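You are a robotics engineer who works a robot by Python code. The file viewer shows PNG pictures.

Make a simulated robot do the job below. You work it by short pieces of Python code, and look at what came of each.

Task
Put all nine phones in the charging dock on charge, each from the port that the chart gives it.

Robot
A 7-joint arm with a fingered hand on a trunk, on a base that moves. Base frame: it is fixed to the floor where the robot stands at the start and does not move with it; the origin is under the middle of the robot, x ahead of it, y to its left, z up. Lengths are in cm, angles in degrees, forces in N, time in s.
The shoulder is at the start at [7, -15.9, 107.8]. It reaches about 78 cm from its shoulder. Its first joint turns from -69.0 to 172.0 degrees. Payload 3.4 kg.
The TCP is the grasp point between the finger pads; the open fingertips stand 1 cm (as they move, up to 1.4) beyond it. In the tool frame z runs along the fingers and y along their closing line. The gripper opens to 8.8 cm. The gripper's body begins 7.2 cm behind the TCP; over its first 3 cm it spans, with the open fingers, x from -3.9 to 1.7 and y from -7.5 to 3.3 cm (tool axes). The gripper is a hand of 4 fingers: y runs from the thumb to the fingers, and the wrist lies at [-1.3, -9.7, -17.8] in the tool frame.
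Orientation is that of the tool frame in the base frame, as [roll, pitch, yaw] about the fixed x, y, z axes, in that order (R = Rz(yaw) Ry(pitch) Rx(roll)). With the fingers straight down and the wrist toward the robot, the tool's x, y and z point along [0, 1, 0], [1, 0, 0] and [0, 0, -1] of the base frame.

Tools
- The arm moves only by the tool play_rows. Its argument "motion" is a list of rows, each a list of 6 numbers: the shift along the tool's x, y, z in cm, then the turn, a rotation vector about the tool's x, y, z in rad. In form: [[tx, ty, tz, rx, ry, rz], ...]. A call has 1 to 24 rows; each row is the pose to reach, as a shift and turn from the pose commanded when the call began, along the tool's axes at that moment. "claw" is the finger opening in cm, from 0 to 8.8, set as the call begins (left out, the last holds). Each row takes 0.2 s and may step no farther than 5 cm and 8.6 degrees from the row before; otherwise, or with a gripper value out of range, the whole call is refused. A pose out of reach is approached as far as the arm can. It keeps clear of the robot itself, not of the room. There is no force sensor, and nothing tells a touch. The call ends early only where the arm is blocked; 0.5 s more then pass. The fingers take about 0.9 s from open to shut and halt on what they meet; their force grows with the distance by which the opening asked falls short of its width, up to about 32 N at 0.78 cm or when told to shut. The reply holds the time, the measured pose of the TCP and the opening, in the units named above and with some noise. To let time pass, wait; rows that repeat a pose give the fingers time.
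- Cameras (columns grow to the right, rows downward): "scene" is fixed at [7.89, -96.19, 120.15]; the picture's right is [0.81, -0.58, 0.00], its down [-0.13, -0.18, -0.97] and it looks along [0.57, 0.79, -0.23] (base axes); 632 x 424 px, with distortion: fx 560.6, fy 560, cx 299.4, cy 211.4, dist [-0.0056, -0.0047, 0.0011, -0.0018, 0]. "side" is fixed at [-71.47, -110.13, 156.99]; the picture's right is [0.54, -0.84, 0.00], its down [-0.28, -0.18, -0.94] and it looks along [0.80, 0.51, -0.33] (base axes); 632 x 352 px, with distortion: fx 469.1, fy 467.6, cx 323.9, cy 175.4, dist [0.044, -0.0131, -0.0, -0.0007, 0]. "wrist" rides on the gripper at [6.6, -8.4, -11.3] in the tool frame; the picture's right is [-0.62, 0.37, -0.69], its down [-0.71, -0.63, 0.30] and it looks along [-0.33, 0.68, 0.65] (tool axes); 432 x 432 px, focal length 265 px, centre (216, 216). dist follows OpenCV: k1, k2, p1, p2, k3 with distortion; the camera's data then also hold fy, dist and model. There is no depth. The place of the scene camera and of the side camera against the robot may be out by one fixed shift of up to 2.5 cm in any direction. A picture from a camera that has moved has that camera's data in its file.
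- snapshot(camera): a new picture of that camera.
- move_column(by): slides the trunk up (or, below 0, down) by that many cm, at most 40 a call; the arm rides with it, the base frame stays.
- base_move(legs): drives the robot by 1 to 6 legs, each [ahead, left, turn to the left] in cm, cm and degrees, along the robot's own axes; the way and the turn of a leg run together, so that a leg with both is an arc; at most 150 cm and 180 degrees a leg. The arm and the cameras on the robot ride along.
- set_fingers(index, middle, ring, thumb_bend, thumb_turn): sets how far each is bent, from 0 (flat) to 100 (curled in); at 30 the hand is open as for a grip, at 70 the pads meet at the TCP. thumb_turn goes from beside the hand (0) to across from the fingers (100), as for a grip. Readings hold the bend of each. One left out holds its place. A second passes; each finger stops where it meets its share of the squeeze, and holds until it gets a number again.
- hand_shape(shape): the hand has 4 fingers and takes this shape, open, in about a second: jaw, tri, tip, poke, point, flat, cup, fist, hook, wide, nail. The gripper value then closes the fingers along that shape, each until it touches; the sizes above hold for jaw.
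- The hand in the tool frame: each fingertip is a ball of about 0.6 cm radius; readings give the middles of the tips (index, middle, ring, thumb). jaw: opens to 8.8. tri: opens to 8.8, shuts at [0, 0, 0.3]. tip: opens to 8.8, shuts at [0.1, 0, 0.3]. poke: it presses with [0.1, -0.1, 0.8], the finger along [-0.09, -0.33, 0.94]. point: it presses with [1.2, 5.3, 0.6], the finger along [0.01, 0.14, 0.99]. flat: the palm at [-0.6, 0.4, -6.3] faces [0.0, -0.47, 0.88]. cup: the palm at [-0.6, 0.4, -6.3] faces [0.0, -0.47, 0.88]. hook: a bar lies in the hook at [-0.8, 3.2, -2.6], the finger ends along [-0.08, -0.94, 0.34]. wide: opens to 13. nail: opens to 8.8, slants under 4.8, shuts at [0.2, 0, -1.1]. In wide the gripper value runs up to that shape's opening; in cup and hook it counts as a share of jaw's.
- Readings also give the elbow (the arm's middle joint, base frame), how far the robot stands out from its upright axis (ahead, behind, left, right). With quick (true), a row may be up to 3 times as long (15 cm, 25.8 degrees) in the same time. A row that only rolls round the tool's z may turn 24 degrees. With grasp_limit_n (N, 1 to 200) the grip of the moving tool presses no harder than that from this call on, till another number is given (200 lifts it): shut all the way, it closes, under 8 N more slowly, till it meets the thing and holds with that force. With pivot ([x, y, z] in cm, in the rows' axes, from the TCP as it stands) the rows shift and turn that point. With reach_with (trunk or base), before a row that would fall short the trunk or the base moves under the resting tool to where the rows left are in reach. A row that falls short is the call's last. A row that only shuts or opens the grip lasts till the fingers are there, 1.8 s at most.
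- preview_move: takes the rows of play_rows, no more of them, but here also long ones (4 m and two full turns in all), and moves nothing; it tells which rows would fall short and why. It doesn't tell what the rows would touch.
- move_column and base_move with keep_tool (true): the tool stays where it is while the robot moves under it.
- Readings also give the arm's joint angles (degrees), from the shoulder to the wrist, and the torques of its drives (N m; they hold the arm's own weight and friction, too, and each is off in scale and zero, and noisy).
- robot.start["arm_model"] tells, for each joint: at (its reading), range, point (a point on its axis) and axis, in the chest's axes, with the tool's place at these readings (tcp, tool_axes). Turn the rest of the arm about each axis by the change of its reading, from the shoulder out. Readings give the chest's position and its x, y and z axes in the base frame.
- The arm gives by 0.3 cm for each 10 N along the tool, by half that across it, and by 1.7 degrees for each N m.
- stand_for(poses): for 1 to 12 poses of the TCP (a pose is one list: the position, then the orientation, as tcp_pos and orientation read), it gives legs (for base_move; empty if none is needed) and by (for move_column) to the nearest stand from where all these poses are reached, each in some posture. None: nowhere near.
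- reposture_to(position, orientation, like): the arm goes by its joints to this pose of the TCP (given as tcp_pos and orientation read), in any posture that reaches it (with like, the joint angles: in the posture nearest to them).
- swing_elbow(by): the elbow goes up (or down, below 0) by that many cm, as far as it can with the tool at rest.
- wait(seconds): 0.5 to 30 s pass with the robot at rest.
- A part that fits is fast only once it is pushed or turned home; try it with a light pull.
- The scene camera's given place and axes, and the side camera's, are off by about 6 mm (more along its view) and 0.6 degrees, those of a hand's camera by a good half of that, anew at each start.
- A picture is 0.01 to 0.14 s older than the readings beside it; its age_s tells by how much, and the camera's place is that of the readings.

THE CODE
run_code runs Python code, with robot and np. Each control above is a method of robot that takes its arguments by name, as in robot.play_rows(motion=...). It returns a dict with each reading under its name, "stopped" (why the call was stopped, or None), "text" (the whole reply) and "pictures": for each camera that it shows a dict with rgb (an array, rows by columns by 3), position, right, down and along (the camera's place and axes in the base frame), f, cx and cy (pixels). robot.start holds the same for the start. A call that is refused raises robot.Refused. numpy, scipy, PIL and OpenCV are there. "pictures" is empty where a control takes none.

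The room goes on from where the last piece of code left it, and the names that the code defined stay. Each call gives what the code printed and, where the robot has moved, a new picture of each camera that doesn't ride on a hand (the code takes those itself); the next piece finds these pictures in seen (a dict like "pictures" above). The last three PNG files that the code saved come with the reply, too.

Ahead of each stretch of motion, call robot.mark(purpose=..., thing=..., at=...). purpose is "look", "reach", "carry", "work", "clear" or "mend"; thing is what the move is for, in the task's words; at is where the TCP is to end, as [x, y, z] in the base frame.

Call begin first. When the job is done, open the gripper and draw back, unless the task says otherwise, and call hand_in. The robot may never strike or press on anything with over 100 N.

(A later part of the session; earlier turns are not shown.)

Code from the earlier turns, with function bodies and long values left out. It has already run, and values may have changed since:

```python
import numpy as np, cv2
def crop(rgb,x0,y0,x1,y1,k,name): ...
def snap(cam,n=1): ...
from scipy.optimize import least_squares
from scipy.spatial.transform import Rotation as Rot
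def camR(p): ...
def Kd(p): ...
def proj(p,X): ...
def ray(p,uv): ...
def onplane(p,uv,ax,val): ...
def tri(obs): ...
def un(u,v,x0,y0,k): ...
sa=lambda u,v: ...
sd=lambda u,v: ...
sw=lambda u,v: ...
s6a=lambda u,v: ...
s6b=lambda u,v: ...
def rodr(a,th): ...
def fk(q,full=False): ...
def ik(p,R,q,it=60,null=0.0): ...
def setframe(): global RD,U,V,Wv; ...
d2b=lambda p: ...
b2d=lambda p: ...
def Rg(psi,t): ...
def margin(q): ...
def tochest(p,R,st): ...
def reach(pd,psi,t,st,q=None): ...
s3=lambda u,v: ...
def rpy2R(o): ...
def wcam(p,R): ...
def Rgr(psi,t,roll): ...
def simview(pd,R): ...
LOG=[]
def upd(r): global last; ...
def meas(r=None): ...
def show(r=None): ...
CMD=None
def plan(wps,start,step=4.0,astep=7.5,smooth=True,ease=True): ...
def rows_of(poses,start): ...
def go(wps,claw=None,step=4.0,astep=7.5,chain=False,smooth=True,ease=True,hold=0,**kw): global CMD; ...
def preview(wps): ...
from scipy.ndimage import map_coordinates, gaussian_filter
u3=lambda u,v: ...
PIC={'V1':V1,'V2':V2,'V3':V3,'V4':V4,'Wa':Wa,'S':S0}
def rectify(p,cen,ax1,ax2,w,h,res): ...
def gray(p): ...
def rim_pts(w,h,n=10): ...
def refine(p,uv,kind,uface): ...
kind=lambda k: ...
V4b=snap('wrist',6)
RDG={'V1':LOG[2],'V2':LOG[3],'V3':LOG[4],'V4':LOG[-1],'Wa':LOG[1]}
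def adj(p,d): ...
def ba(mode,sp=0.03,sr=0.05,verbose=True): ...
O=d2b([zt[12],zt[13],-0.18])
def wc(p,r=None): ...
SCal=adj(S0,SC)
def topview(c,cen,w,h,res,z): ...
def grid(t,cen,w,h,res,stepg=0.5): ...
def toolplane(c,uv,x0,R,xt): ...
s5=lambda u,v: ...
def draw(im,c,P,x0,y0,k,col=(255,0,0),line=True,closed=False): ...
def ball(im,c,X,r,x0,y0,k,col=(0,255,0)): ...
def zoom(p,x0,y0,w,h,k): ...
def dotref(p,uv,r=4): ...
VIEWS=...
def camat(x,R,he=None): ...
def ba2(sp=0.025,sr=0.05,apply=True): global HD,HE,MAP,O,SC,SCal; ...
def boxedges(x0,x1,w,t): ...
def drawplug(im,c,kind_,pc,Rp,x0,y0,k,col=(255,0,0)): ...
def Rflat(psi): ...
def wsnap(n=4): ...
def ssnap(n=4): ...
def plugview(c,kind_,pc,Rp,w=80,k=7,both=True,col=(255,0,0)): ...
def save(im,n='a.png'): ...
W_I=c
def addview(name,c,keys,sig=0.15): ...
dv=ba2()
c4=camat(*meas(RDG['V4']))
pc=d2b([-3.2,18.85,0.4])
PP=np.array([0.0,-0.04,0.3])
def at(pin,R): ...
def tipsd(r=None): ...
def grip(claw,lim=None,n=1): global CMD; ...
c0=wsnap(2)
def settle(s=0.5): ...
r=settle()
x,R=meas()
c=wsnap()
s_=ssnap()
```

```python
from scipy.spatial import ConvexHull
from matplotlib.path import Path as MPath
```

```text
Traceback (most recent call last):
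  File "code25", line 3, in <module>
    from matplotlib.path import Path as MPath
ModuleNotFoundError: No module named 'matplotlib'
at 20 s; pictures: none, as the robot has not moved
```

```python
from scipy.spatial import ConvexHull
W_g1=c
def fib(n):
    i=np.arange(n)+0.5; z=1-2*i/n; a=i*2.399963; r=np.sqrt(1-z*z); return np.c_[r*np.cos(a),r*np.sin(a),z]
SG=np.array([[x,y,z] for x in(-1,1) for y in(-1,1) for z in(-1,1)],float)
def parts(m):
    "each part: (inner vertices, radius)"
    r=m['r']; body=SG*np.array([m['L']/2-r,m['W']/2-r,m['T']/2-r]); rs=m['rs']; x1=m['L']/2+m['l']; ch=m['ch']
    q=SG[:4,1:]; hw=np.array([m['w']/2-rs,m['t']/2-rs]); hw2=np.maximum(hw-m.get('cw',0.0),1e-3)
    sh=np.vstack([np.c_[np.full(4,m['L']/2-0.3),q*hw],np.c_[np.full(4,x1-rs-ch),q*hw],np.c_[np.full(4,x1-rs),q*hw2]])
    return [(body,r),(sh,rs)]
def inpoly(poly,pts,mg=0.0):
    P=poly.astype(np.float32).reshape(-1,1,2); return np.array([cv2.pointPolygonTest(P,(float(a),float(b)),True)>-mg for a,b in pts],bool)
def contour(c,m,pc,Rp,ds=1.2):
    "samples: part, i, j, s, normal"
    out=[]; polys=[]; ps=parts(m)
    for pi,(Vx,r) in enumerate(ps):
        X=pc+Vx@Rp.T; uv=proj(c,X); h=ConvexHull(uv,qhull_options='QJ').vertices; rp=r*c['f']/((X.mean(0)-c['position'])@c['along'])
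        ns=[]
        for a,b in zip(h,np.roll(h,-1)):
            d=uv[b]-uv[a]; n=np.array([d[1],-d[0]]); ns.append(n/max(np.linalg.norm(n),1e-9))
        poly=[]
        for k,(a,b) in enumerate(zip(h,np.roll(h,-1))):
            Ln=np.linalg.norm(uv[b]-uv[a]); N=int(Ln/ds)
            nm=ns[k]+ns[k-1]; nm/=max(np.linalg.norm(nm),1e-9); poly+=[uv[a]+rp*nm,uv[a]+rp*ns[k],uv[b]+rp*ns[k]]
            out.append((pi,a,a,0.,nm[0],nm[1]))
            for s in (np.arange(N)+0.5)/max(N,1): out.append((pi,a,b,s,ns[k][0],ns[k][1]))
        polys.append(np.array(poly))
    S_=np.array(out); uv=cpts(c,m,pc,Rp,S_); keep=np.ones(len(S_),bool); cl=Rp.T@(c['position']-pc)
    keep&=~((S_[:,0]==1)&inpoly(polys[0],uv,1.2))
    if cl[0]>m['L']/2: keep&=~((S_[:,0]==0)&inpoly(polys[1],uv,1.0))
    a,b=proj(c,pc+np.array([[-m['L']/2+0.05,0,0],[-m['L']/2-1.0,0,0]])@Rp.T); rp=0.33*c['f']/((pc-c['position'])@c['along'])+1
    t=np.clip(((uv-a)@(b-a))/((b-a)@(b-a)),0,1); keep&=np.linalg.norm(uv-a-t[:,None]*(b-a),axis=1)>rp
    if 'occ' in c:
        for poly in c['occ']: keep&=~inpoly(poly,uv,1.5)
    keep&=(uv>3).all(1)&(uv[:,0]<c['rgb'].shape[1]-4)&(uv[:,1]<c['rgb'].shape[0]-4)
    return S_[keep],polys
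def cpts(c,m,pc,Rp,S_):
    ps=parts(m); out=np.zeros((len(S_),2))
    for pi,(Vx,r) in enumerate(ps):
        k=S_[:,0]==pi
        if not k.any(): continue
        s=S_[k]; X=pc+(Vx[s[:,1].astype(int)]*(1-s[:,3:4])+Vx[s[:,2].astype(int)]*s[:,3:4])@Rp.T
        Y=(X-c['position'])@camR(c).T; xy=Y[:,:2]/Y[:,2:]; st=np.sqrt(1+((xy*s[:,4:6]).sum(1))**2)
        out[k]=proj(c,X)+s[:,4:6]*(r*c['f']/Y[:,2]*st)[:,None]
    return out
def feat(c):
    if 'ft' not in c:
        a=c['f32'] if 'f32' in c else c['rgb'].astype(np.float32); L=a.mean(2); ch=(a[...,0]-a[...,2])/(L+25)*150
        c['ft']=[gaussian_filter(np.sqrt(L)*14,0.6),gaussian_filter(ch*2.2,0.7)]
    return c['ft']
def search(c,uv,n,rng):
    ts=np.arange(-rng-0.5,rng+0.51,0.25); tg=np.c_[-n[:,1],n[:,0]]; G=0
    for f in feat(c):
        v=0
        for o in(-1,0,1):
            P=uv[:,None]+ts[None,:,None]*n[:,None]+o*tg[:,None]; v=v+map_coordinates(f,[P[...,1],P[...,0]],order=1,mode='nearest')/3
        G=G+(v[:,4:]-v[:,:-4])**2
    G=np.sqrt(G); tt=ts[2:-2]; Gw=G*np.exp(-0.5*(tt/(rng*1.0))**2); i=Gw.argmax(1); ar=np.arange(len(uv))
    j=i.copy()
    for _ in range(3):
        j=np.clip(j,1,len(tt)-2); j=j+(G[ar,j+1]>G[ar,j]).astype(int)-((G[ar,j-1]>G[ar,j])&(G[ar,j-1]>G[ar,j+1])).astype(int)
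    ok=(j>0)&(j<len(tt)-1); j=np.clip(j,1,len(tt)-2); a,b,d=G[ar,j-1],G[ar,j],G[ar,j+1]; off=np.clip(0.5*(a-d)/np.minimum(a-2*b+d,-1e-6),-1,1)*0.25
    return tt[j]+off, np.clip(b/25,0,1)*ok
def fitgen(items,z0,prior,rngs=(3,2.5,2,1.5,1.2)):
    "items(z)-> list of (cam,model,pc,Rp)"
    z=np.array(z0,float)
    for rng in rngs:
        dat=[]
        for c,m,pc,Rp in items(z):
            S_,_=contour(c,m,pc,Rp); uv=cpts(c,m,pc,Rp,S_); t,w=search(c,uv,S_[:,4:6],rng); dat.append((S_,uv+t[:,None]*S_[:,4:6],w))
        def res(z):
            return np.concatenate([((cpts(c,m,pc,Rp,S_)-tg)*S_[:,4:6]).sum(1)*w/0.6 for (c,m,pc,Rp),(S_,tg,w) in zip(items(z),dat)]+[prior(z)])
        s=least_squares(res,z,loss='soft_l1',f_scale=0.7,x_scale='jac'); z=s.x
    sd_=np.sqrt(np.diag(np.linalg.pinv(s.jac.T@s.jac))); n=sum(len(d[2]) for d in dat)
    return z,sd_,np.sqrt(np.mean(s.fun[:n]**2))*0.6,dat
def fitview(c,m,pc,Rp,w=70,k=7,both=False,extra=None):
    uv=proj(c,pc)[0]; x0,y0=int(uv[0]-w/2),int(uv[1]-w/2); a=zoom(c,x0,y0,w,w,k); b=a.copy(); S_,polys=contour(c,m,pc,Rp)
    for q in cpts(c,m,pc,Rp,S_): cv2.circle(b,tuple(np.round(((q-[x0,y0]+0.5)*k-0.5)*16).astype(int)),20,(255,0,0),-1,cv2.LINE_AA,4)
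    if extra: extra(b,x0,y0,k)
    return np.hstack([a,b]) if both else b
def recam(p,pose):
    c=camat(*pose); c['rgb']=p['rgb']; c['f32']=p['f32']; return c
cV={n:adj(recam(PIC[n],VIEWS[n]['pose']),dv[n]) for n in('V1','V2','V3','V4')}; cV['WI']=adj(recam(W_I,W_I['pose']),dv['WI']); cV['c0']=recam(c0,c0['pose'])
def calib(kind_,m0,keys,plugs,views):
    def items(z):
        m=dict(m0); m.update(zip(keys,z)); P=z[len(keys):].reshape(-1,3); names=list(plugs)
        return [(cV[n],m,d2b([*P[names.index(p)][:2],m['T']/2]),Rflat(P[names.index(p)][2])) for p,n in views]
    z0=np.r_[[m0[k] for k in keys],np.array(list(plugs.values())).ravel()]
    z,sd_,rms,dat=fitgen(items,z0,lambda z:(z[:len(keys)]-z0[:len(keys)])/0.06)
    np.set_printoptions(precision=3); print(dict(zip(keys,z.round(3).tolist())),sd_[:len(keys)],rms,z[len(keys):].reshape(-1,3)); np.set_printoptions(precision=2)
    it=items(z); return it[0][1],[fitview(*i,w=80,k=5) for i in it]
mA=dict(L=2.3,W=1.5,T=0.76,r=0.12,l=0.95,w=1.2,t=0.45,rs=0.04,ch=0.15,cw=0.05)
mA,ims=calib('A',mA,['L','W','T','r','l','w','t','cw'],dict(I=[-3.1,18.8,90],H=[-6.1,9.2,92],F=[-11.5,10.75,90],G=[-7.8,22.5,90]),[('I','WI'),('I','V4'),('H','V4'),('H','WI'),('F','V4'),('G','WI')])
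save(np.vstack([np.hstack(ims[:3]),np.hstack(ims[3:])]))
```

```text
{'L': 2.318, 'W': 1.546, 'T': 0.791, 'r': 0.155, 'l': 0.952, 'w': 1.247, 't': 0.414, 'cw': 0.106} [0.013 0.018 0.026 0.027 0.012 0.018 0.036 0.018] 0.22432207139082463 [[ -3.043  18.91   90.313]
 [ -6.051   9.231  91.765]
 [-11.436  10.756  90.   ]
 [ -7.725  22.809  87.841]]
at 20 s; pictures: a.png
```

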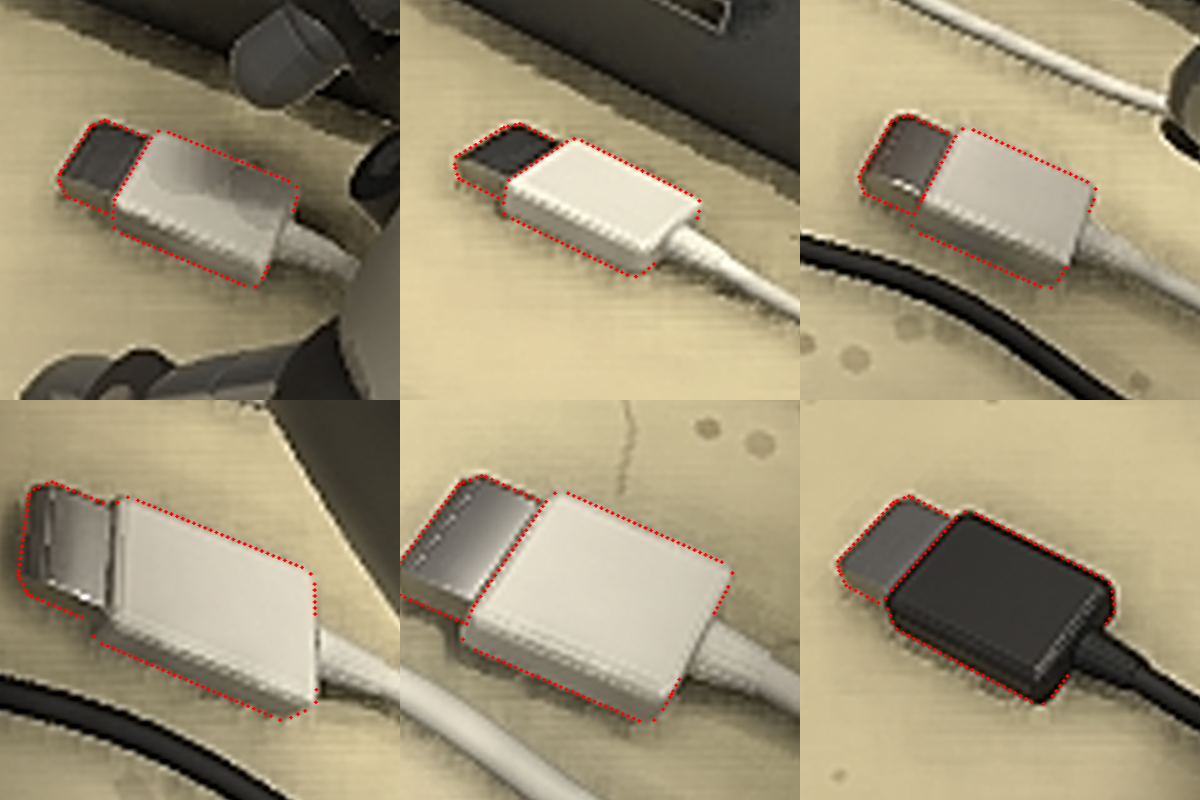

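```python
mA.update(t=0.44,w=1.23,cw=0.09)
mC=dict(L=2.1,W=1.2,T=0.65,r=0.15,l=0.7,w=0.84,t=0.27,rs=0.08,ch=0.12,cw=0.04)
mC,ims=calib('C',mC,['L','W','T','r','l','w','t'],dict(B=[-21.1,-17.9,-90],C=[-18.8,-22.8,-90],F=[-11.45,-24.8,-90],I=[-3.1,-17,-90]),[('B','V1'),('C','V1'),('F','V2'),('I','V2')])
mJ=dict(L=2.1,W=0.86,T=0.86,r=0.15,l=1.38,w=0.35,t=0.35,rs=0.165,ch=0.1,cw=0.0)
mJ,ims2=calib('J',mJ,['L','W','T','r','l'],dict(G=[-9.25,-12.7,-92],D=[-16.7,-10.4,-88]),[('G','V3'),('G','V1'),('D','V1')])
def fingerocc(c,tips=None):
    x,R=c['pose']; tp=c['tips'] if tips is None else tips; ui,ut=proj(c,x+tp[[0,3]]@R.T)
    th=ut+np.array([[-12,6],[-12,-4],[-6,-11],[3,-12],[12,-12],[20,-8],[42,-8],[50,-40],[120,-60],[120,60],[20,26],[-8,14]])
    ix=ui+np.array([[-10,-1],[-6,-8],[30,-34],[80,-60],[80,0],[16,4],[6,10],[-2,10],[-8,6]])
    c['occ']=[th,ix]; return c
def fithand(c,m,pc0,Rp0,sp=(0.3,0.06,0.3),sa=(3,6,8),rngs=(4,3,2.5,2,1.5,1.2)):
    "6-dof fit; priors in the plug's own axes (cm, deg)"
    def items(z): return [(c,m,pc0+Rp0@z[:3],Rp0@Rot.from_rotvec(np.radians(z[3:])).as_matrix())]
    z,sd_,rms,dat=fitgen(items,np.zeros(6),lambda z:np.r_[z[:3]/np.array(sp),z[3:]/np.array(sa)],rngs)
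    _,_,pc,Rp=items(z)[0]; print('fit d',z,'sd',sd_,'rms %.2f'%rms); return pc,Rp
def eul(Rp): 
    y,p,r=Rot.from_matrix(RD.T@Rp).as_euler('ZYX',degrees=True); return np.array([y,-p,r])  # yaw, nose-up, roll
c=fingerocc(W_g1)
pc,Rp=fithand(c,mA,d2b([-4.15,18.8,0.4]),Rflat(100),sp=(0.3,0.3,0.03),sa=(2,2,8)); print(b2d(pc),eul(Rp))
def ex(b,x0,y0,k):
    for p_ in c['occ']: cv2.polylines(b,[np.round((p_-[x0,y0]+0.5)*k).astype(np.int32)],True,(0,255,255),1)
    x,R=c['pose']
    for t in c['tips'][[0,3]]: ball(b,c,x+R@t,0.6,x0,y0,k)
save(np.vstack([np.hstack(ims[:3]),np.hstack([ims[3]]+ims2[:2])])); save(fitview(c,mA,pc,Rp,80,7,True,ex),'b.png')
```

```text
{'L': 2.141, 'W': 1.216, 'T': 0.608, 'r': 0.198, 'l': 0.681, 'w': 0.764, 't': 0.242} [0.03  0.034 0.052 0.043 0.015 0.032 0.053] 0.21745965663248154 [[-21.042 -17.915 -88.323]
 [-18.779 -22.932 -88.454]
 [-11.418 -24.951 -88.783]
 [ -2.856 -16.746 -88.36 ]]
{'L': 2.116, 'W': 0.86, 'T': 0.774, 'r': 0.159, 'l': 1.345} [0.042 0.034 0.038 0.039 0.037] 0.34862292082787677 [[ -9.144 -12.881 -95.094]
 [-16.57  -10.381 -90.769]]
fit d [-0.04  0.07 -0.   -0.27  0.73 -8.2 ] sd [0.01 0.03 0.03 1.79 0.98 0.76] rms 0.16
[-4.21 18.75  0.4 ] [91.8  -0.71 -0.32]
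at 20 s; pictures: a.png, b.png
```

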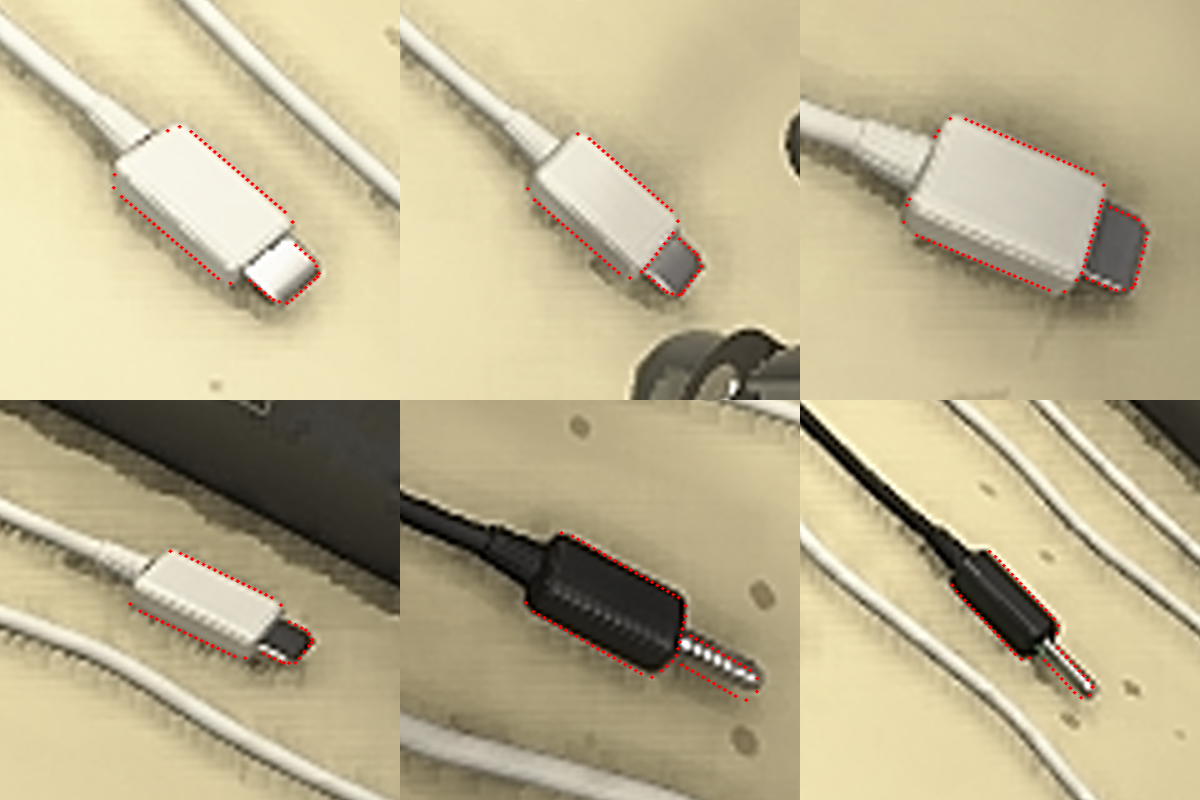

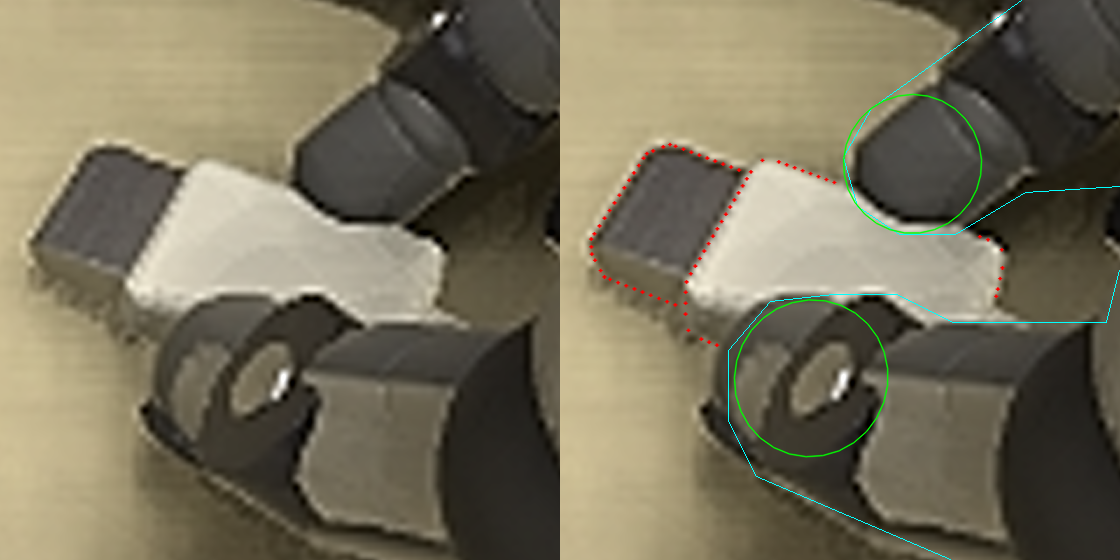

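```python
def totool(pc,Rp,pose): x,R=pose; return R.T@(pc-x),R.T@Rp
def fromtool(G,pose): x,R=pose; return x+R@G[0],R@G[1]
G=totool(pc,Rp,c['pose']); print(G[0])
robot.mark(purpose="carry",thing="big plug of the white cable to port 1",at=list(d2b([-1.5,20,2.9])))
R=Rg(90,40)
r=go([at([-4.2,18.6,1.4],R),at([-5.5,18.8,3.6],Rg(82,40))],step=1.0,chain=True,hold=1); show()
c=fingerocc(wsnap()); pc,Rp=fithand(c,mA,*fromtool(G,c['pose'])); print(b2d(pc),eul(Rp))
s_=ssnap(); save(np.hstack([fitview(c,mA,pc,Rp,80,7,True),zoom(s_,275,225,56,56,10)]))
```

```text
[-0.05 -0.18  0.63]
rows 5 t 21.9 tcp [-5.38 18.66  3.84] err [0.11 0.06 0.01] ang 0.10 open 0.03 q [75, 50, 76, 104, 26, 26, -66]
t 21.9 stop None tcp(dock) [-5.38 18.66  3.84] open 0.03 q [74.8, 50.4, 76.2, 103.9, 25.6, 26.2, -65.5] tips [0.04, 0.44, 0.41] [-0.05, -0.6, 0.2]
fit d [-0.09  0.01 -0.13 -0.07 -0.18 -0.77] sd [0.17 0.06 0.16 2.99 5.62 6.43] rms 0.08
[-5.53 18.96  3.2 ] [83.26 -0.61 -0.01]
at 22 s; pictures: scene, side, a.png
```

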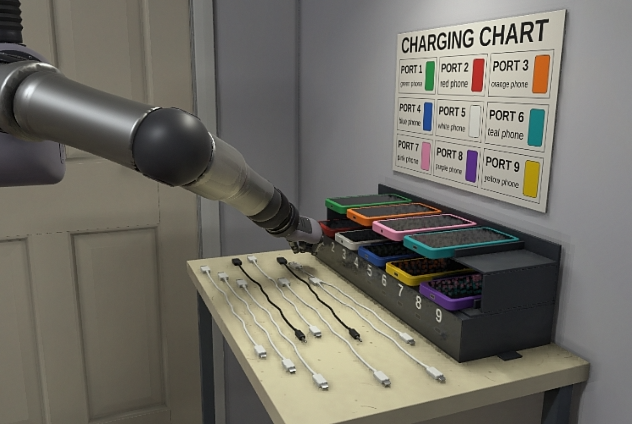

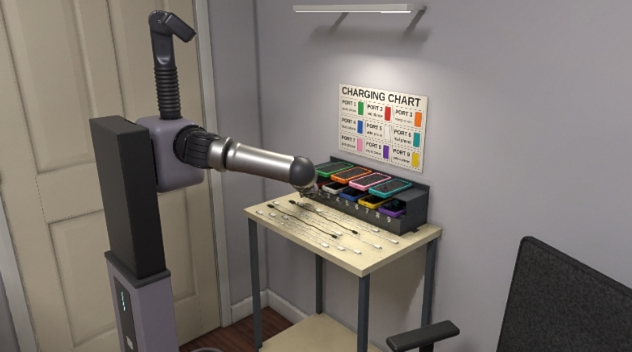

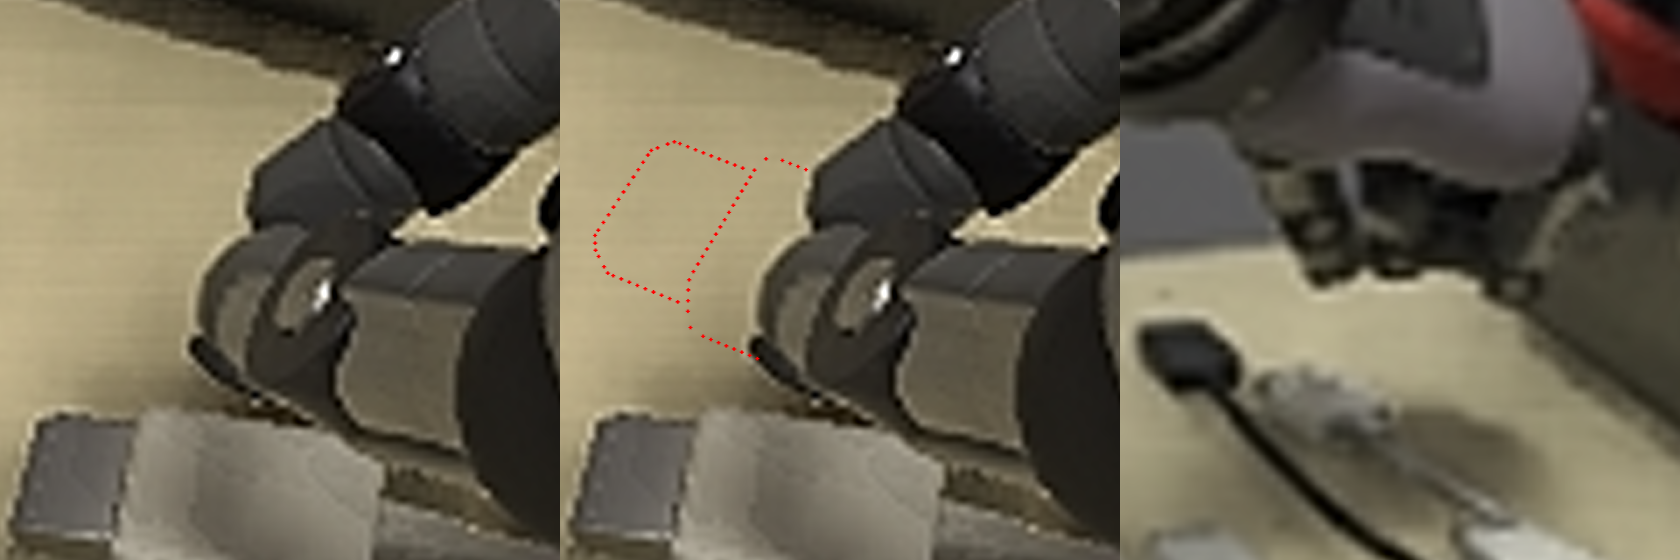

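```python
def fittable(c,m,u,v,psi,rngs=(5,4,3,2,1.5,1.2),h=None):
    h=m['T']/2 if h is None else h
    items=lambda z:[(c,m,d2b([z[0],z[1],h]),Rflat(z[2]))]
    z0=np.array([u,v,psi],float); z,sd_,rms,dat=fitgen(items,z0,lambda z:(z-z0)/np.array([1,1,20]),rngs); print('on table',z,'sd',sd_,'rms %.2f'%rms); return z
cen=[-6,19]; t=grid(topview(c,cen,10,8,0.0125,0.8),cen,10,8,0.0125)
save(np.hstack([zoom(c,60,160,213.4,213.4,3)[:640,:640],t]))
print(proj(SCal,d2b([[-5.31,18.57,0.13],[-5.31,18.57,0.75],[-4.21,19.9,0.8]])))
x,R=meas(); im=zoom(s_,275,225,56,56,14)
for t in np.array(last['fingertips']): ball(im,s_,x+R@t,0.6,275,225,14)
save(im,'b.png')
```

```text
[[300.25 266.61]
 [300.23 263.61]
 [303.   260.76]]
at 22 s; pictures: a.png, b.png
```

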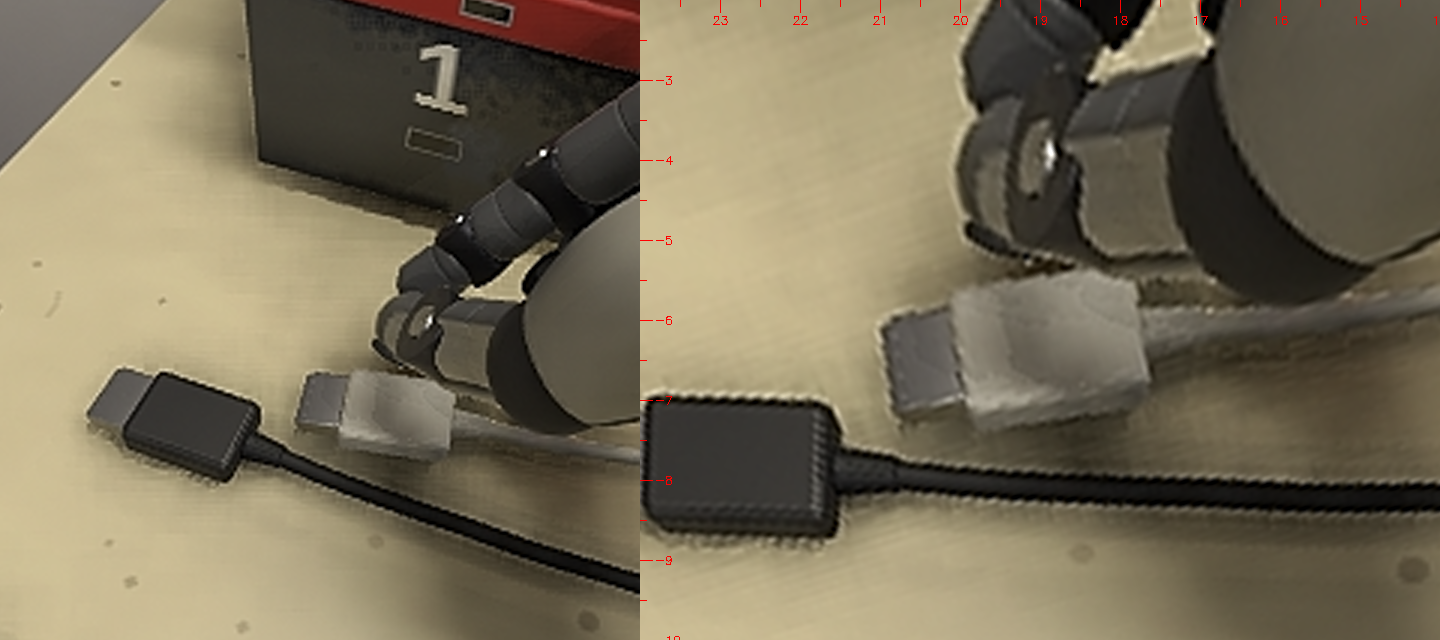

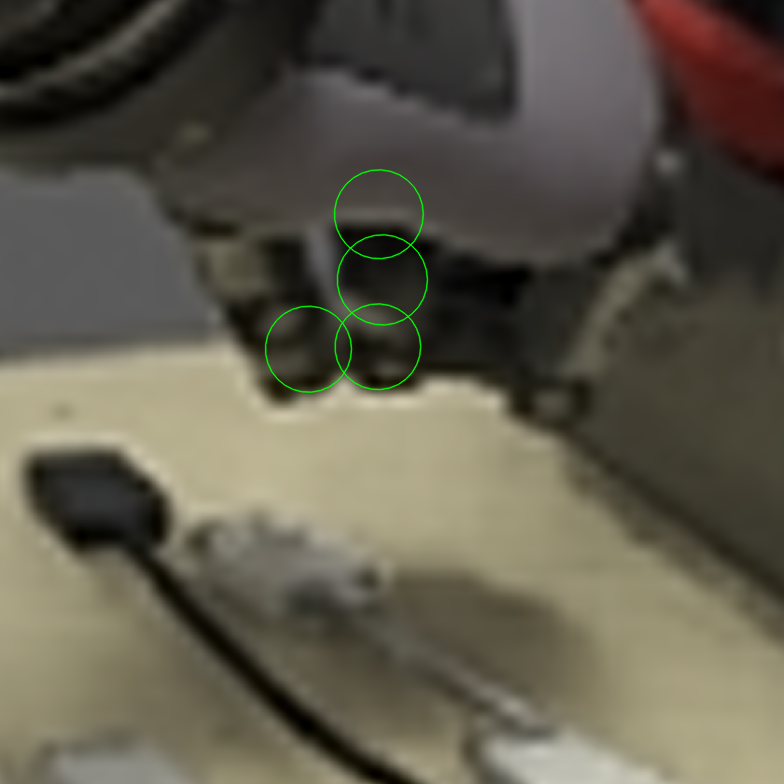

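```python
c=wsnap(); cen=[-6,19]; t=grid(topview(c,cen,10,8,0.0125,0.8),cen,10,8,0.0125)
z=fittable(fingerocc(c),mA,-6.2,19.0,100)
s_=ssnap(); save(np.hstack([fitview(c,mA,d2b([z[0],z[1],.4]),Rflat(z[2]),80,8),t])); save(zoom(s_,220,230,240,170,4),'b.png')
```

```text
on table [-6.16 18.89 98.57] sd [0.01 0.01 0.49] rms 0.18
at 22 s; pictures: a.png, b.png
```

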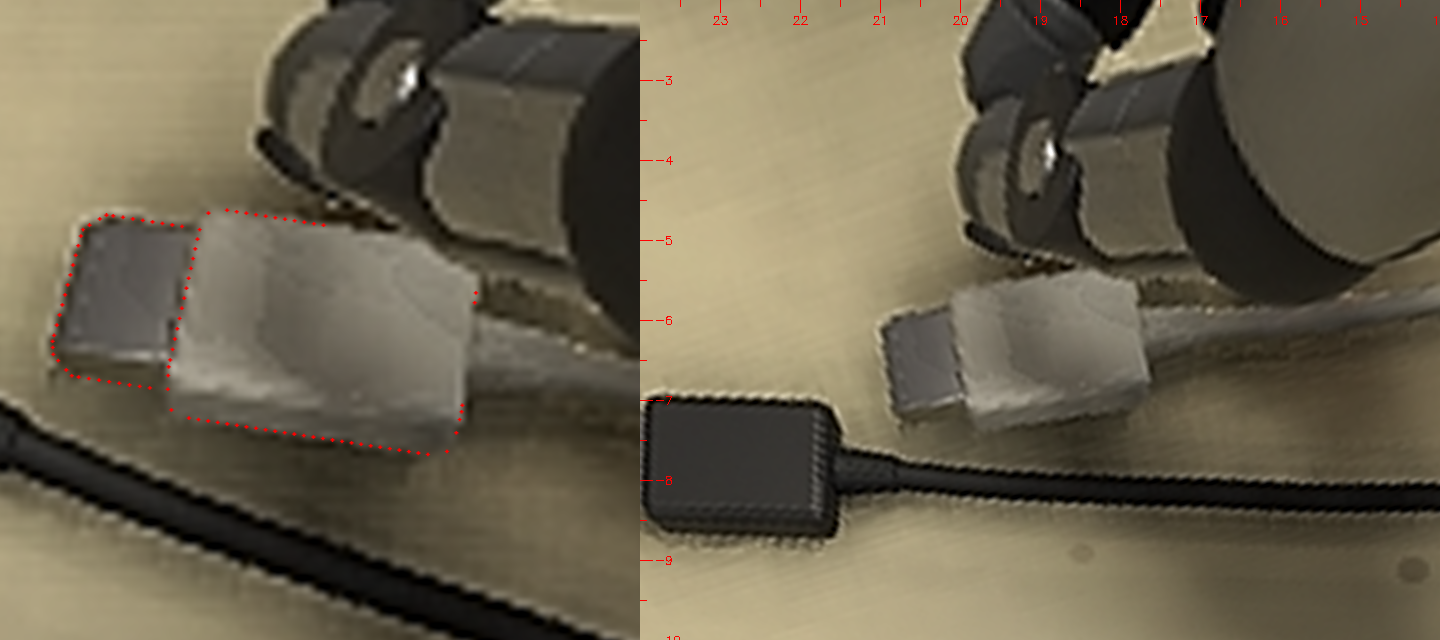

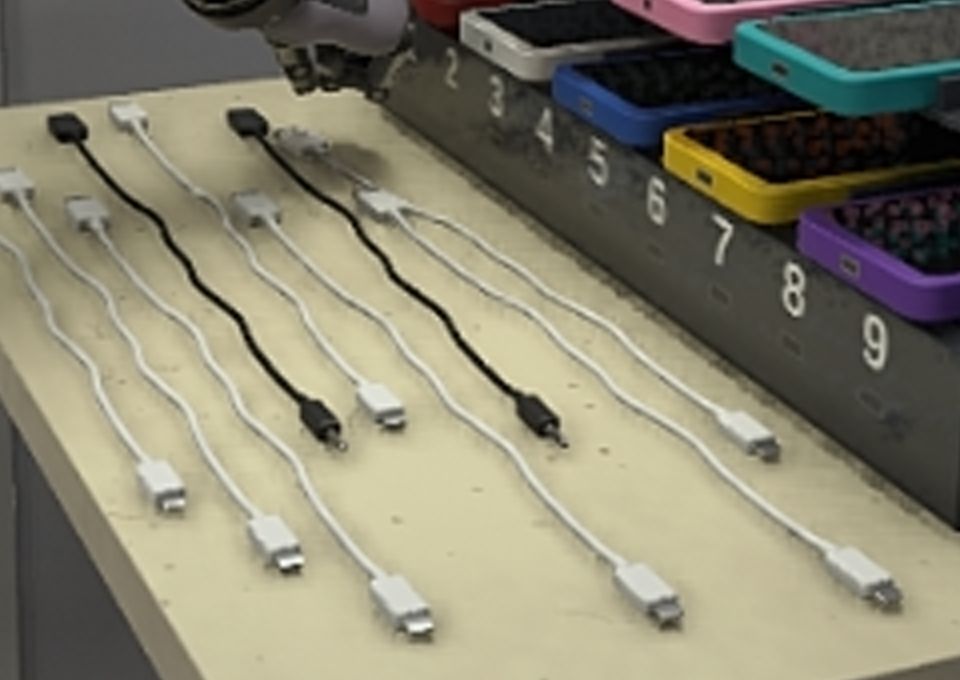

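```python
for L_ in LOG[-8:]: print(L_['t'],L_['joint torques'],b2d(L_['tcp_pos']))
robot.mark(purpose="mend",thing="big plug of the white cable for port 1",at=list(d2b([-6.2,18.7,0.2])))
r=go([(d2b([-7.3,18.3,3.8]),Rg(98,20))],step=2,astep=6)
r=upd(robot.hand_shape(shape='nail')); show(); print(r['fingertips'],r['bend'])
r=go([(d2b([-6.3,18.6,2.6]),Rg(98,20))],claw=2.6,step=0.5,hold=2); show(); print(r['fingertips'],r['bend'])
c=wsnap(); s_=ssnap()
x,R=meas(); im=zoom(s_,270,220,56,56,12)
for t in np.array(last['fingertips']): ball(im,s_,x+R@t,0.6,270,220,12)
save(np.hstack([zoom(c,150,190,112,112,6),im]))
```

```text
14.9 [9.17, 1.81, 6.1, 0.74, -0.23, -0.16, 0.01] [-7.1   7.62  8.36]
15.4 [8.91, 1.91, 5.81, 1.01, -0.26, -0.08, 0.03] [-7.1   7.6   8.36]
15.9 [8.56, 1.34, 5.74, 1.06, -0.25, -0.05, 0.03] [-7.1   7.59  8.35]
17.6 [12.39, 0.22, 5.7, 0.33, 0.03, -0.37, 0.01] [-5.26 18.23  3.6 ]
18.6 [10.93, 1.12, 4.4, -0.81, -0.11, 0.24, -0.02] [-4.16 18.38  1.04]
19.6 [8.99, 1.11, 3.66, 0.4, -0.08, 0.2, -0.07] [-3.9  18.35  1.09]
20.3 [10.76, -0.06, 3.69, 0.28, 0.01, 0.07, -0.12] [-4.03 18.38  0.91]
21.9 [11.15, 1.09, 6.04, 0.93, -0.22, -0.32, 0.05] [-5.38 18.66  3.84]
rows 5 t 23.5 tcp [-7.32 18.14  3.76] err [-0.02 -0.16 -0.04] ang 0.42 open 0.03 q [94, 44, 58, 106, 45, 30, -91]
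t 24.5 stop None tcp(dock) [-7.31 18.14  3.77] open 7.98 q [93.9, 44.1, 58.4, 105.5, 44.7, 29.8, -91.0] tips [0.03, 4.69, 0.33] [-0.03, -4.53, 0.26]
[[0.03, 4.69, 0.33], [-0.76, -0.29, -3.94], [-2.07, -0.59, -4.72], [-0.03, -4.53, 0.26]] [32.0, 93.0, 95.0, 34.0, 98.0]
rows 6 t 26.5 tcp [-6.24 18.66  2.6 ] err [ 0.06  0.06 -0.  ] ang 0.22 open 2.5 q [92, 42, 59, 102, 46, 28, -92]
t 26.5 stop None tcp(dock) [-6.24 18.66  2.6 ] open 2.5 q [92.0, 41.7, 59.1, 101.6, 46.1, 28.4, -92.2] tips [0.24, 1.71, -1.13] [0.13, -1.89, -1.24]
[[0.24, 1.71, -1.13], [-0.76, -0.29, -3.94], [-2.07, -0.59, -4.72], [0.13, -1.89, -1.24]] [71.0, 93.0, 96.0, 50.0, 100.0]
at 26 s; pictures: scene, side, a.png
```

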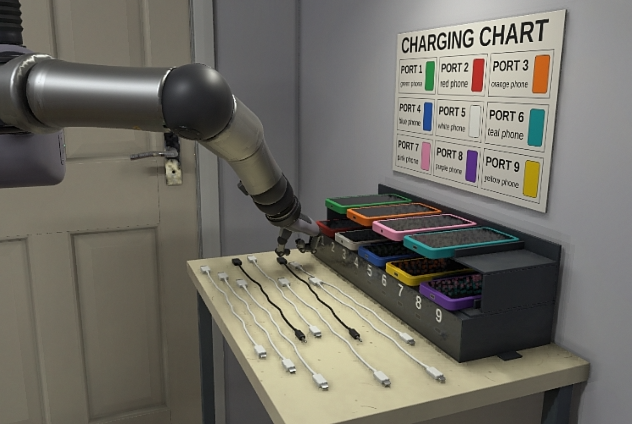

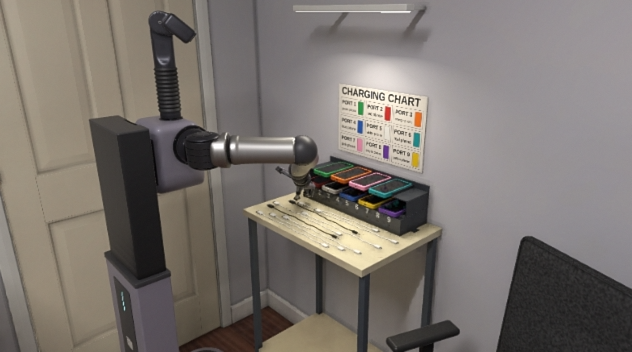

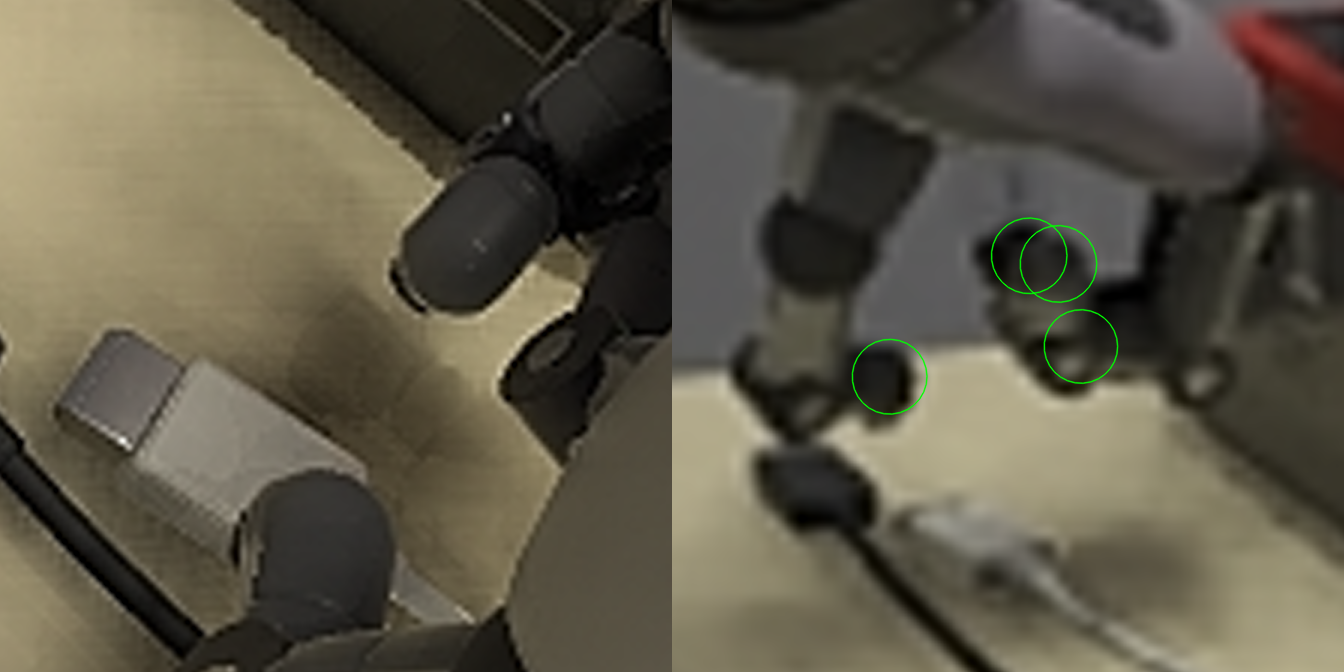

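```python
W_n=c; S_n=s_; x,R=meas()
sz=lambda u,v:un(u-672,v,270,220,12)
for nm,uv,xt in [('thumb tip',(880,378),0.13),('thumb IP',(800,375),0),('ring PIP',(1200,378),-2.9),('ring PIP',(1200,378),-2.3),('ring DIP',(1068,357),-2.7),('index PIP?',(1305,292),0.6),('index MCP',(1270,180),0.8)]:
    print(nm,toolplane(SCal,sz(*uv),x,R,xt))
wz=lambda u,v:un(u,v,150,190,6)
for nm,uv,xt in [('index tip',(462,250),0.24),('index DIP',(545,185),0.35),('middle DIP',(550,365),-0.6),('index nail',(405,290),0.24),('thumb nail',(237,545),0.13)]:
    print(nm,toolplane(c,wz(*uv),x,R,xt))
save(zoom(c,0,0,432,432,2)); save(zoom(s_,235,190,110,90,9),'b.png')
```

```text
thumb tip [ 0.13 -2.05 -1.23]
thumb IP [ 0.   -3.63 -1.66]
ring PIP [-2.9   1.95 -2.64]
ring PIP [-2.3   2.38 -2.14]
ring DIP [-2.7  -0.48 -3.34]
index PIP? [ 0.6   6.18 -1.2 ]
index MCP [ 0.8   5.13 -3.5 ]
index tip [ 0.24  1.65 -1.21]
index DIP [ 0.35  2.07 -2.2 ]
middle DIP [-0.6   0.61 -2.13]
index nail [ 0.24  1.3  -0.6 ]
thumb nail [ 0.13 -1.65  0.08]
at 26 s; pictures: a.png, b.png
```

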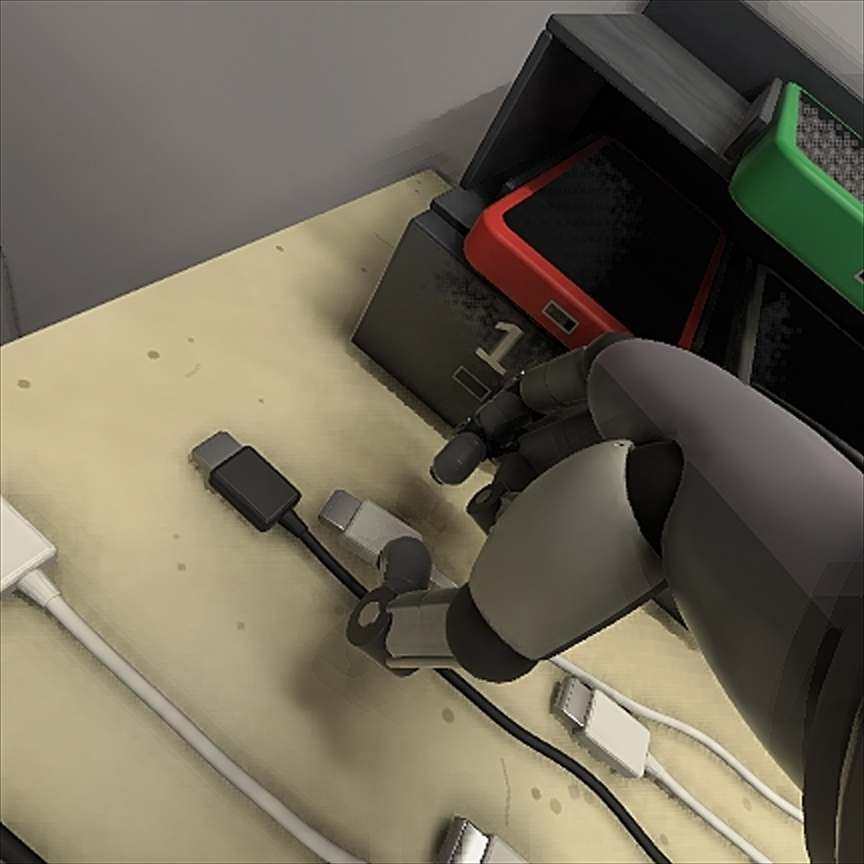

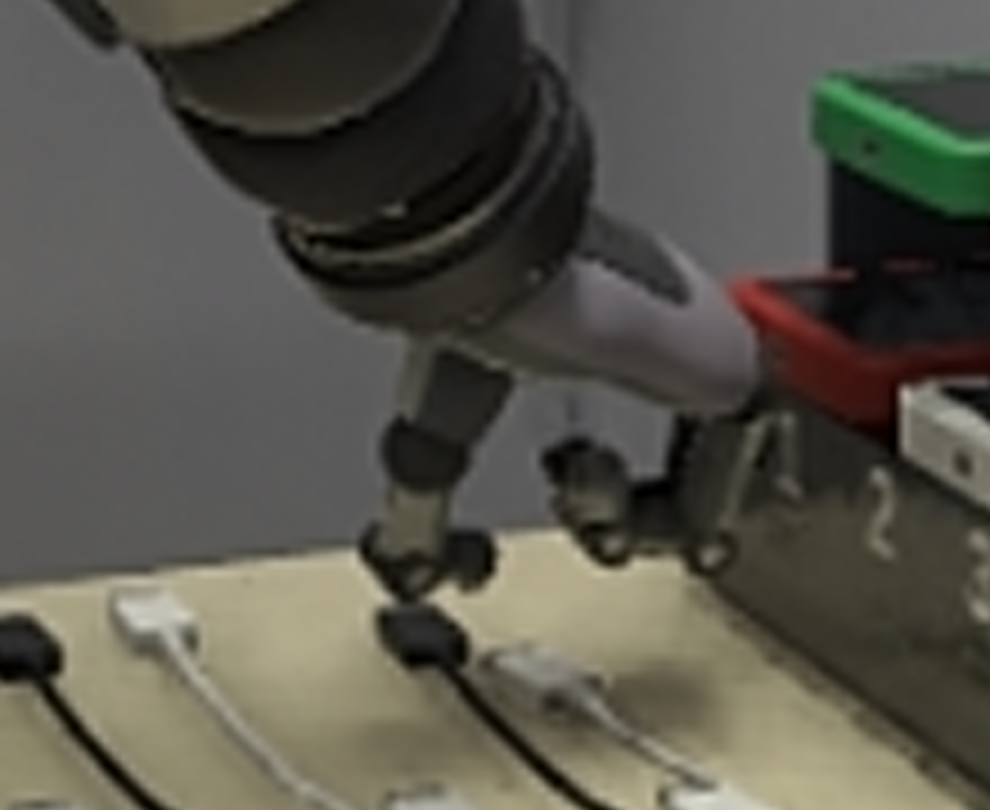

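```python
PP=np.array([0.2,-0.08,-1.18]); T1=26
r=go([at([-5.95,18.7,1.9],Rg(97,T1)),at([-5.9,18.7,1.25],Rg(96,T1)),at([-4.2,18.7,1.15],Rg(91,T1))],step=0.7,hold=1); print(tipsd(),r['joint torques'])
c=wsnap(2); cen=[-5,19]; save(np.hstack([zoom(c,140,190,128,128,5),grid(topview(c,cen,8,8,0.0125,0.8),cen,8,8,0.0125)]))
```

```text
rows 8 t 28.7 tcp [-4.68 19.03  0.09] err [-0.55 -0.01  0.09] ang 0.48 open 2.22 q [82, 41, 66, 95, 37, 27, -81]
[[-3.02 18.71  1.11]
 [-6.68 18.61  1.11]] [15.94, 2.64, 8.39, -3.12, -0.81, 0.3, 0.29]
at 29 s; pictures: scene, side, a.png
```

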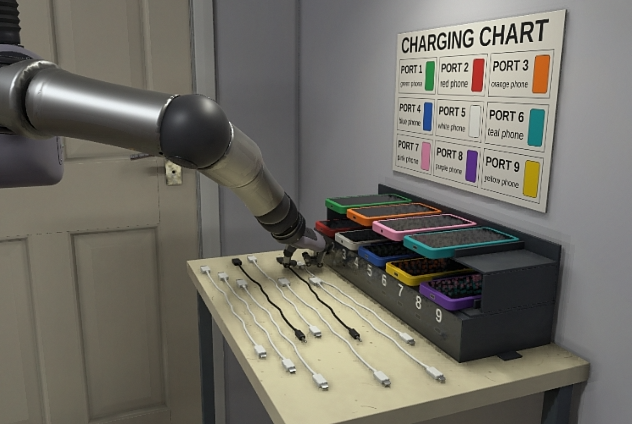

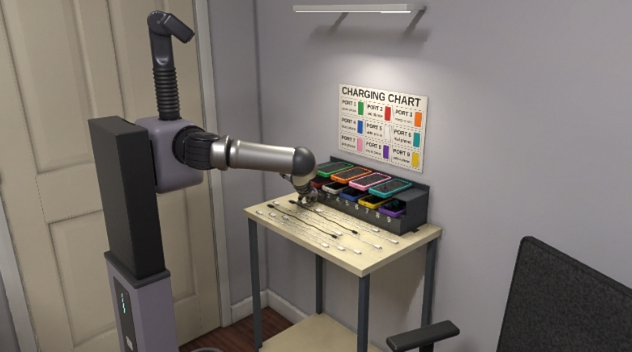

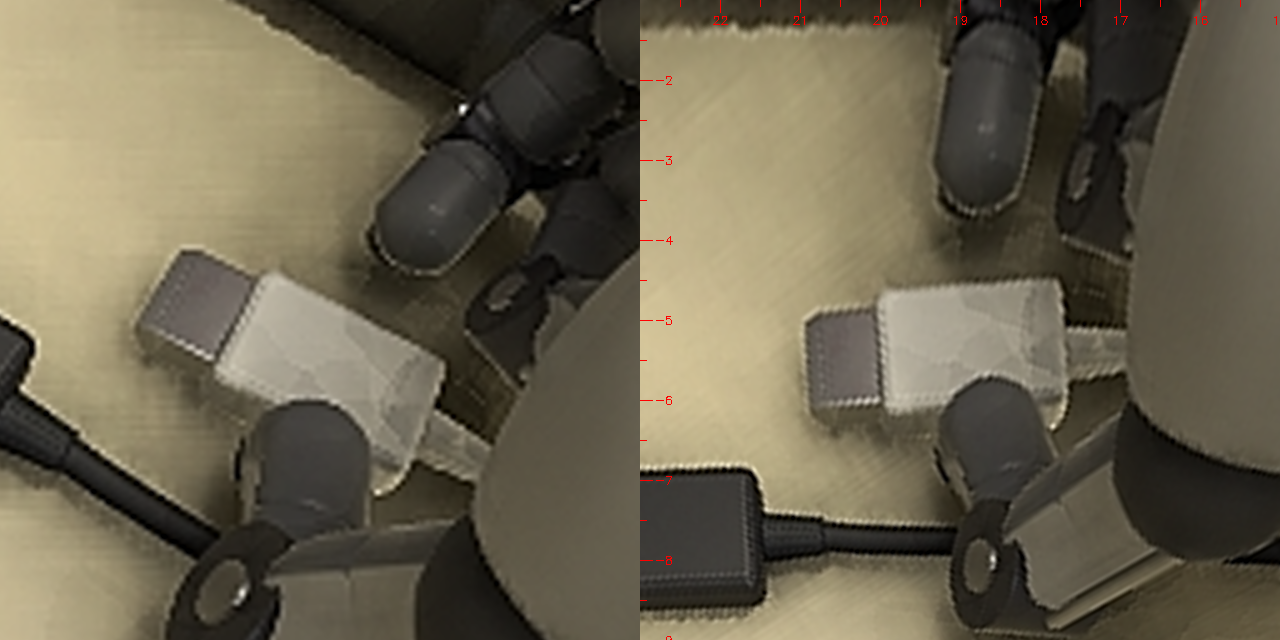

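```python
def jac(r,pt=None):
    q=np.array(r['joint angles']); x,R,P,A=fk(q,True); Rc=np.array(r['chest axes']).T
    if pt is not None: x=x+R@pt
    Jv=np.cross(A,(x-P)/100)@Rc.T@RD; Jw=A@Rc.T@RD; return Jv,Jw
def force(r,r0,pt=None):
    Jv,Jw=jac(r,pt); d=np.array(r['joint torques'])-np.array(r0['joint torques']); w=1/np.array([1.0,0.7,0.6,0.5,0.1,0.1,0.06])
    F,*_=np.linalg.lstsq(Jv*w[:,None],-d*w,rcond=None); return F,np.linalg.norm((Jv@F+d)*w)
for L_ in LOG[-4:]: print(L_['t'],L_['joint torques'],L_['fingertips'])
for nm,pt in [('thumb tip',[0.1,-1.9,-0.6]),('thumb IP',[0,-3.4,-1]),('ring PIP',[-2.3,2.6,-2.5]),('idx PIP',[0.4,3.8,-3]),('idx MCP',[0.8,3.3,-6.8])]:
    print(nm,force(LOG[-1],LOG[-2],np.array(pt)))
s_=ssnap(); save(zoom(s_,260,215,80,70,12))
```

```text
23.5 [12.31, -0.6, 5.39, -0.46, -0.06, -0.31, -0.02] [[0.36, -0.7, 0.0], [-0.66, -0.2, -4.64], [-2.08, -0.4, -5.32], [-0.46, 0.4, -0.11]]
24.5 [11.92, 0.03, 5.81, -0.08, -0.14, -0.24, 0.04] [[0.03, 4.69, 0.33], [-0.76, -0.29, -3.94], [-2.07, -0.59, -4.72], [-0.03, -4.53, 0.26]]
26.5 [12.61, 0.41, 5.68, 0.36, -0.15, -0.23, 0.05] [[0.24, 1.71, -1.13], [-0.76, -0.29, -3.94], [-2.07, -0.59, -4.72], [0.13, -1.89, -1.24]]
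28.7 [15.94, 2.64, 8.39, -3.12, -0.81, 0.3, 0.29] [[0.14, 1.66, -1.06], [-0.69, -0.32, -3.94], [-2.24, -0.58, -4.58], [0.1, -2.0, -1.1]]
thumb tip (array([-9.66,  1.44, -1.75]), np.float64(2.7664720298283414))
thumb IP (array([-10.15,   1.18,  -1.56]), np.float64(3.002343735386248))
ring PIP (array([-6.41,  3.2 , -2.74]), np.float64(5.320022824512792))
idx PIP (array([-9.09,  2.27, -2.43]), np.float64(1.5264993055220202))
idx MCP (array([-9.51,  2.76, -3.48]), np.float64(2.380574066202953))
at 29 s; pictures: a.png
```

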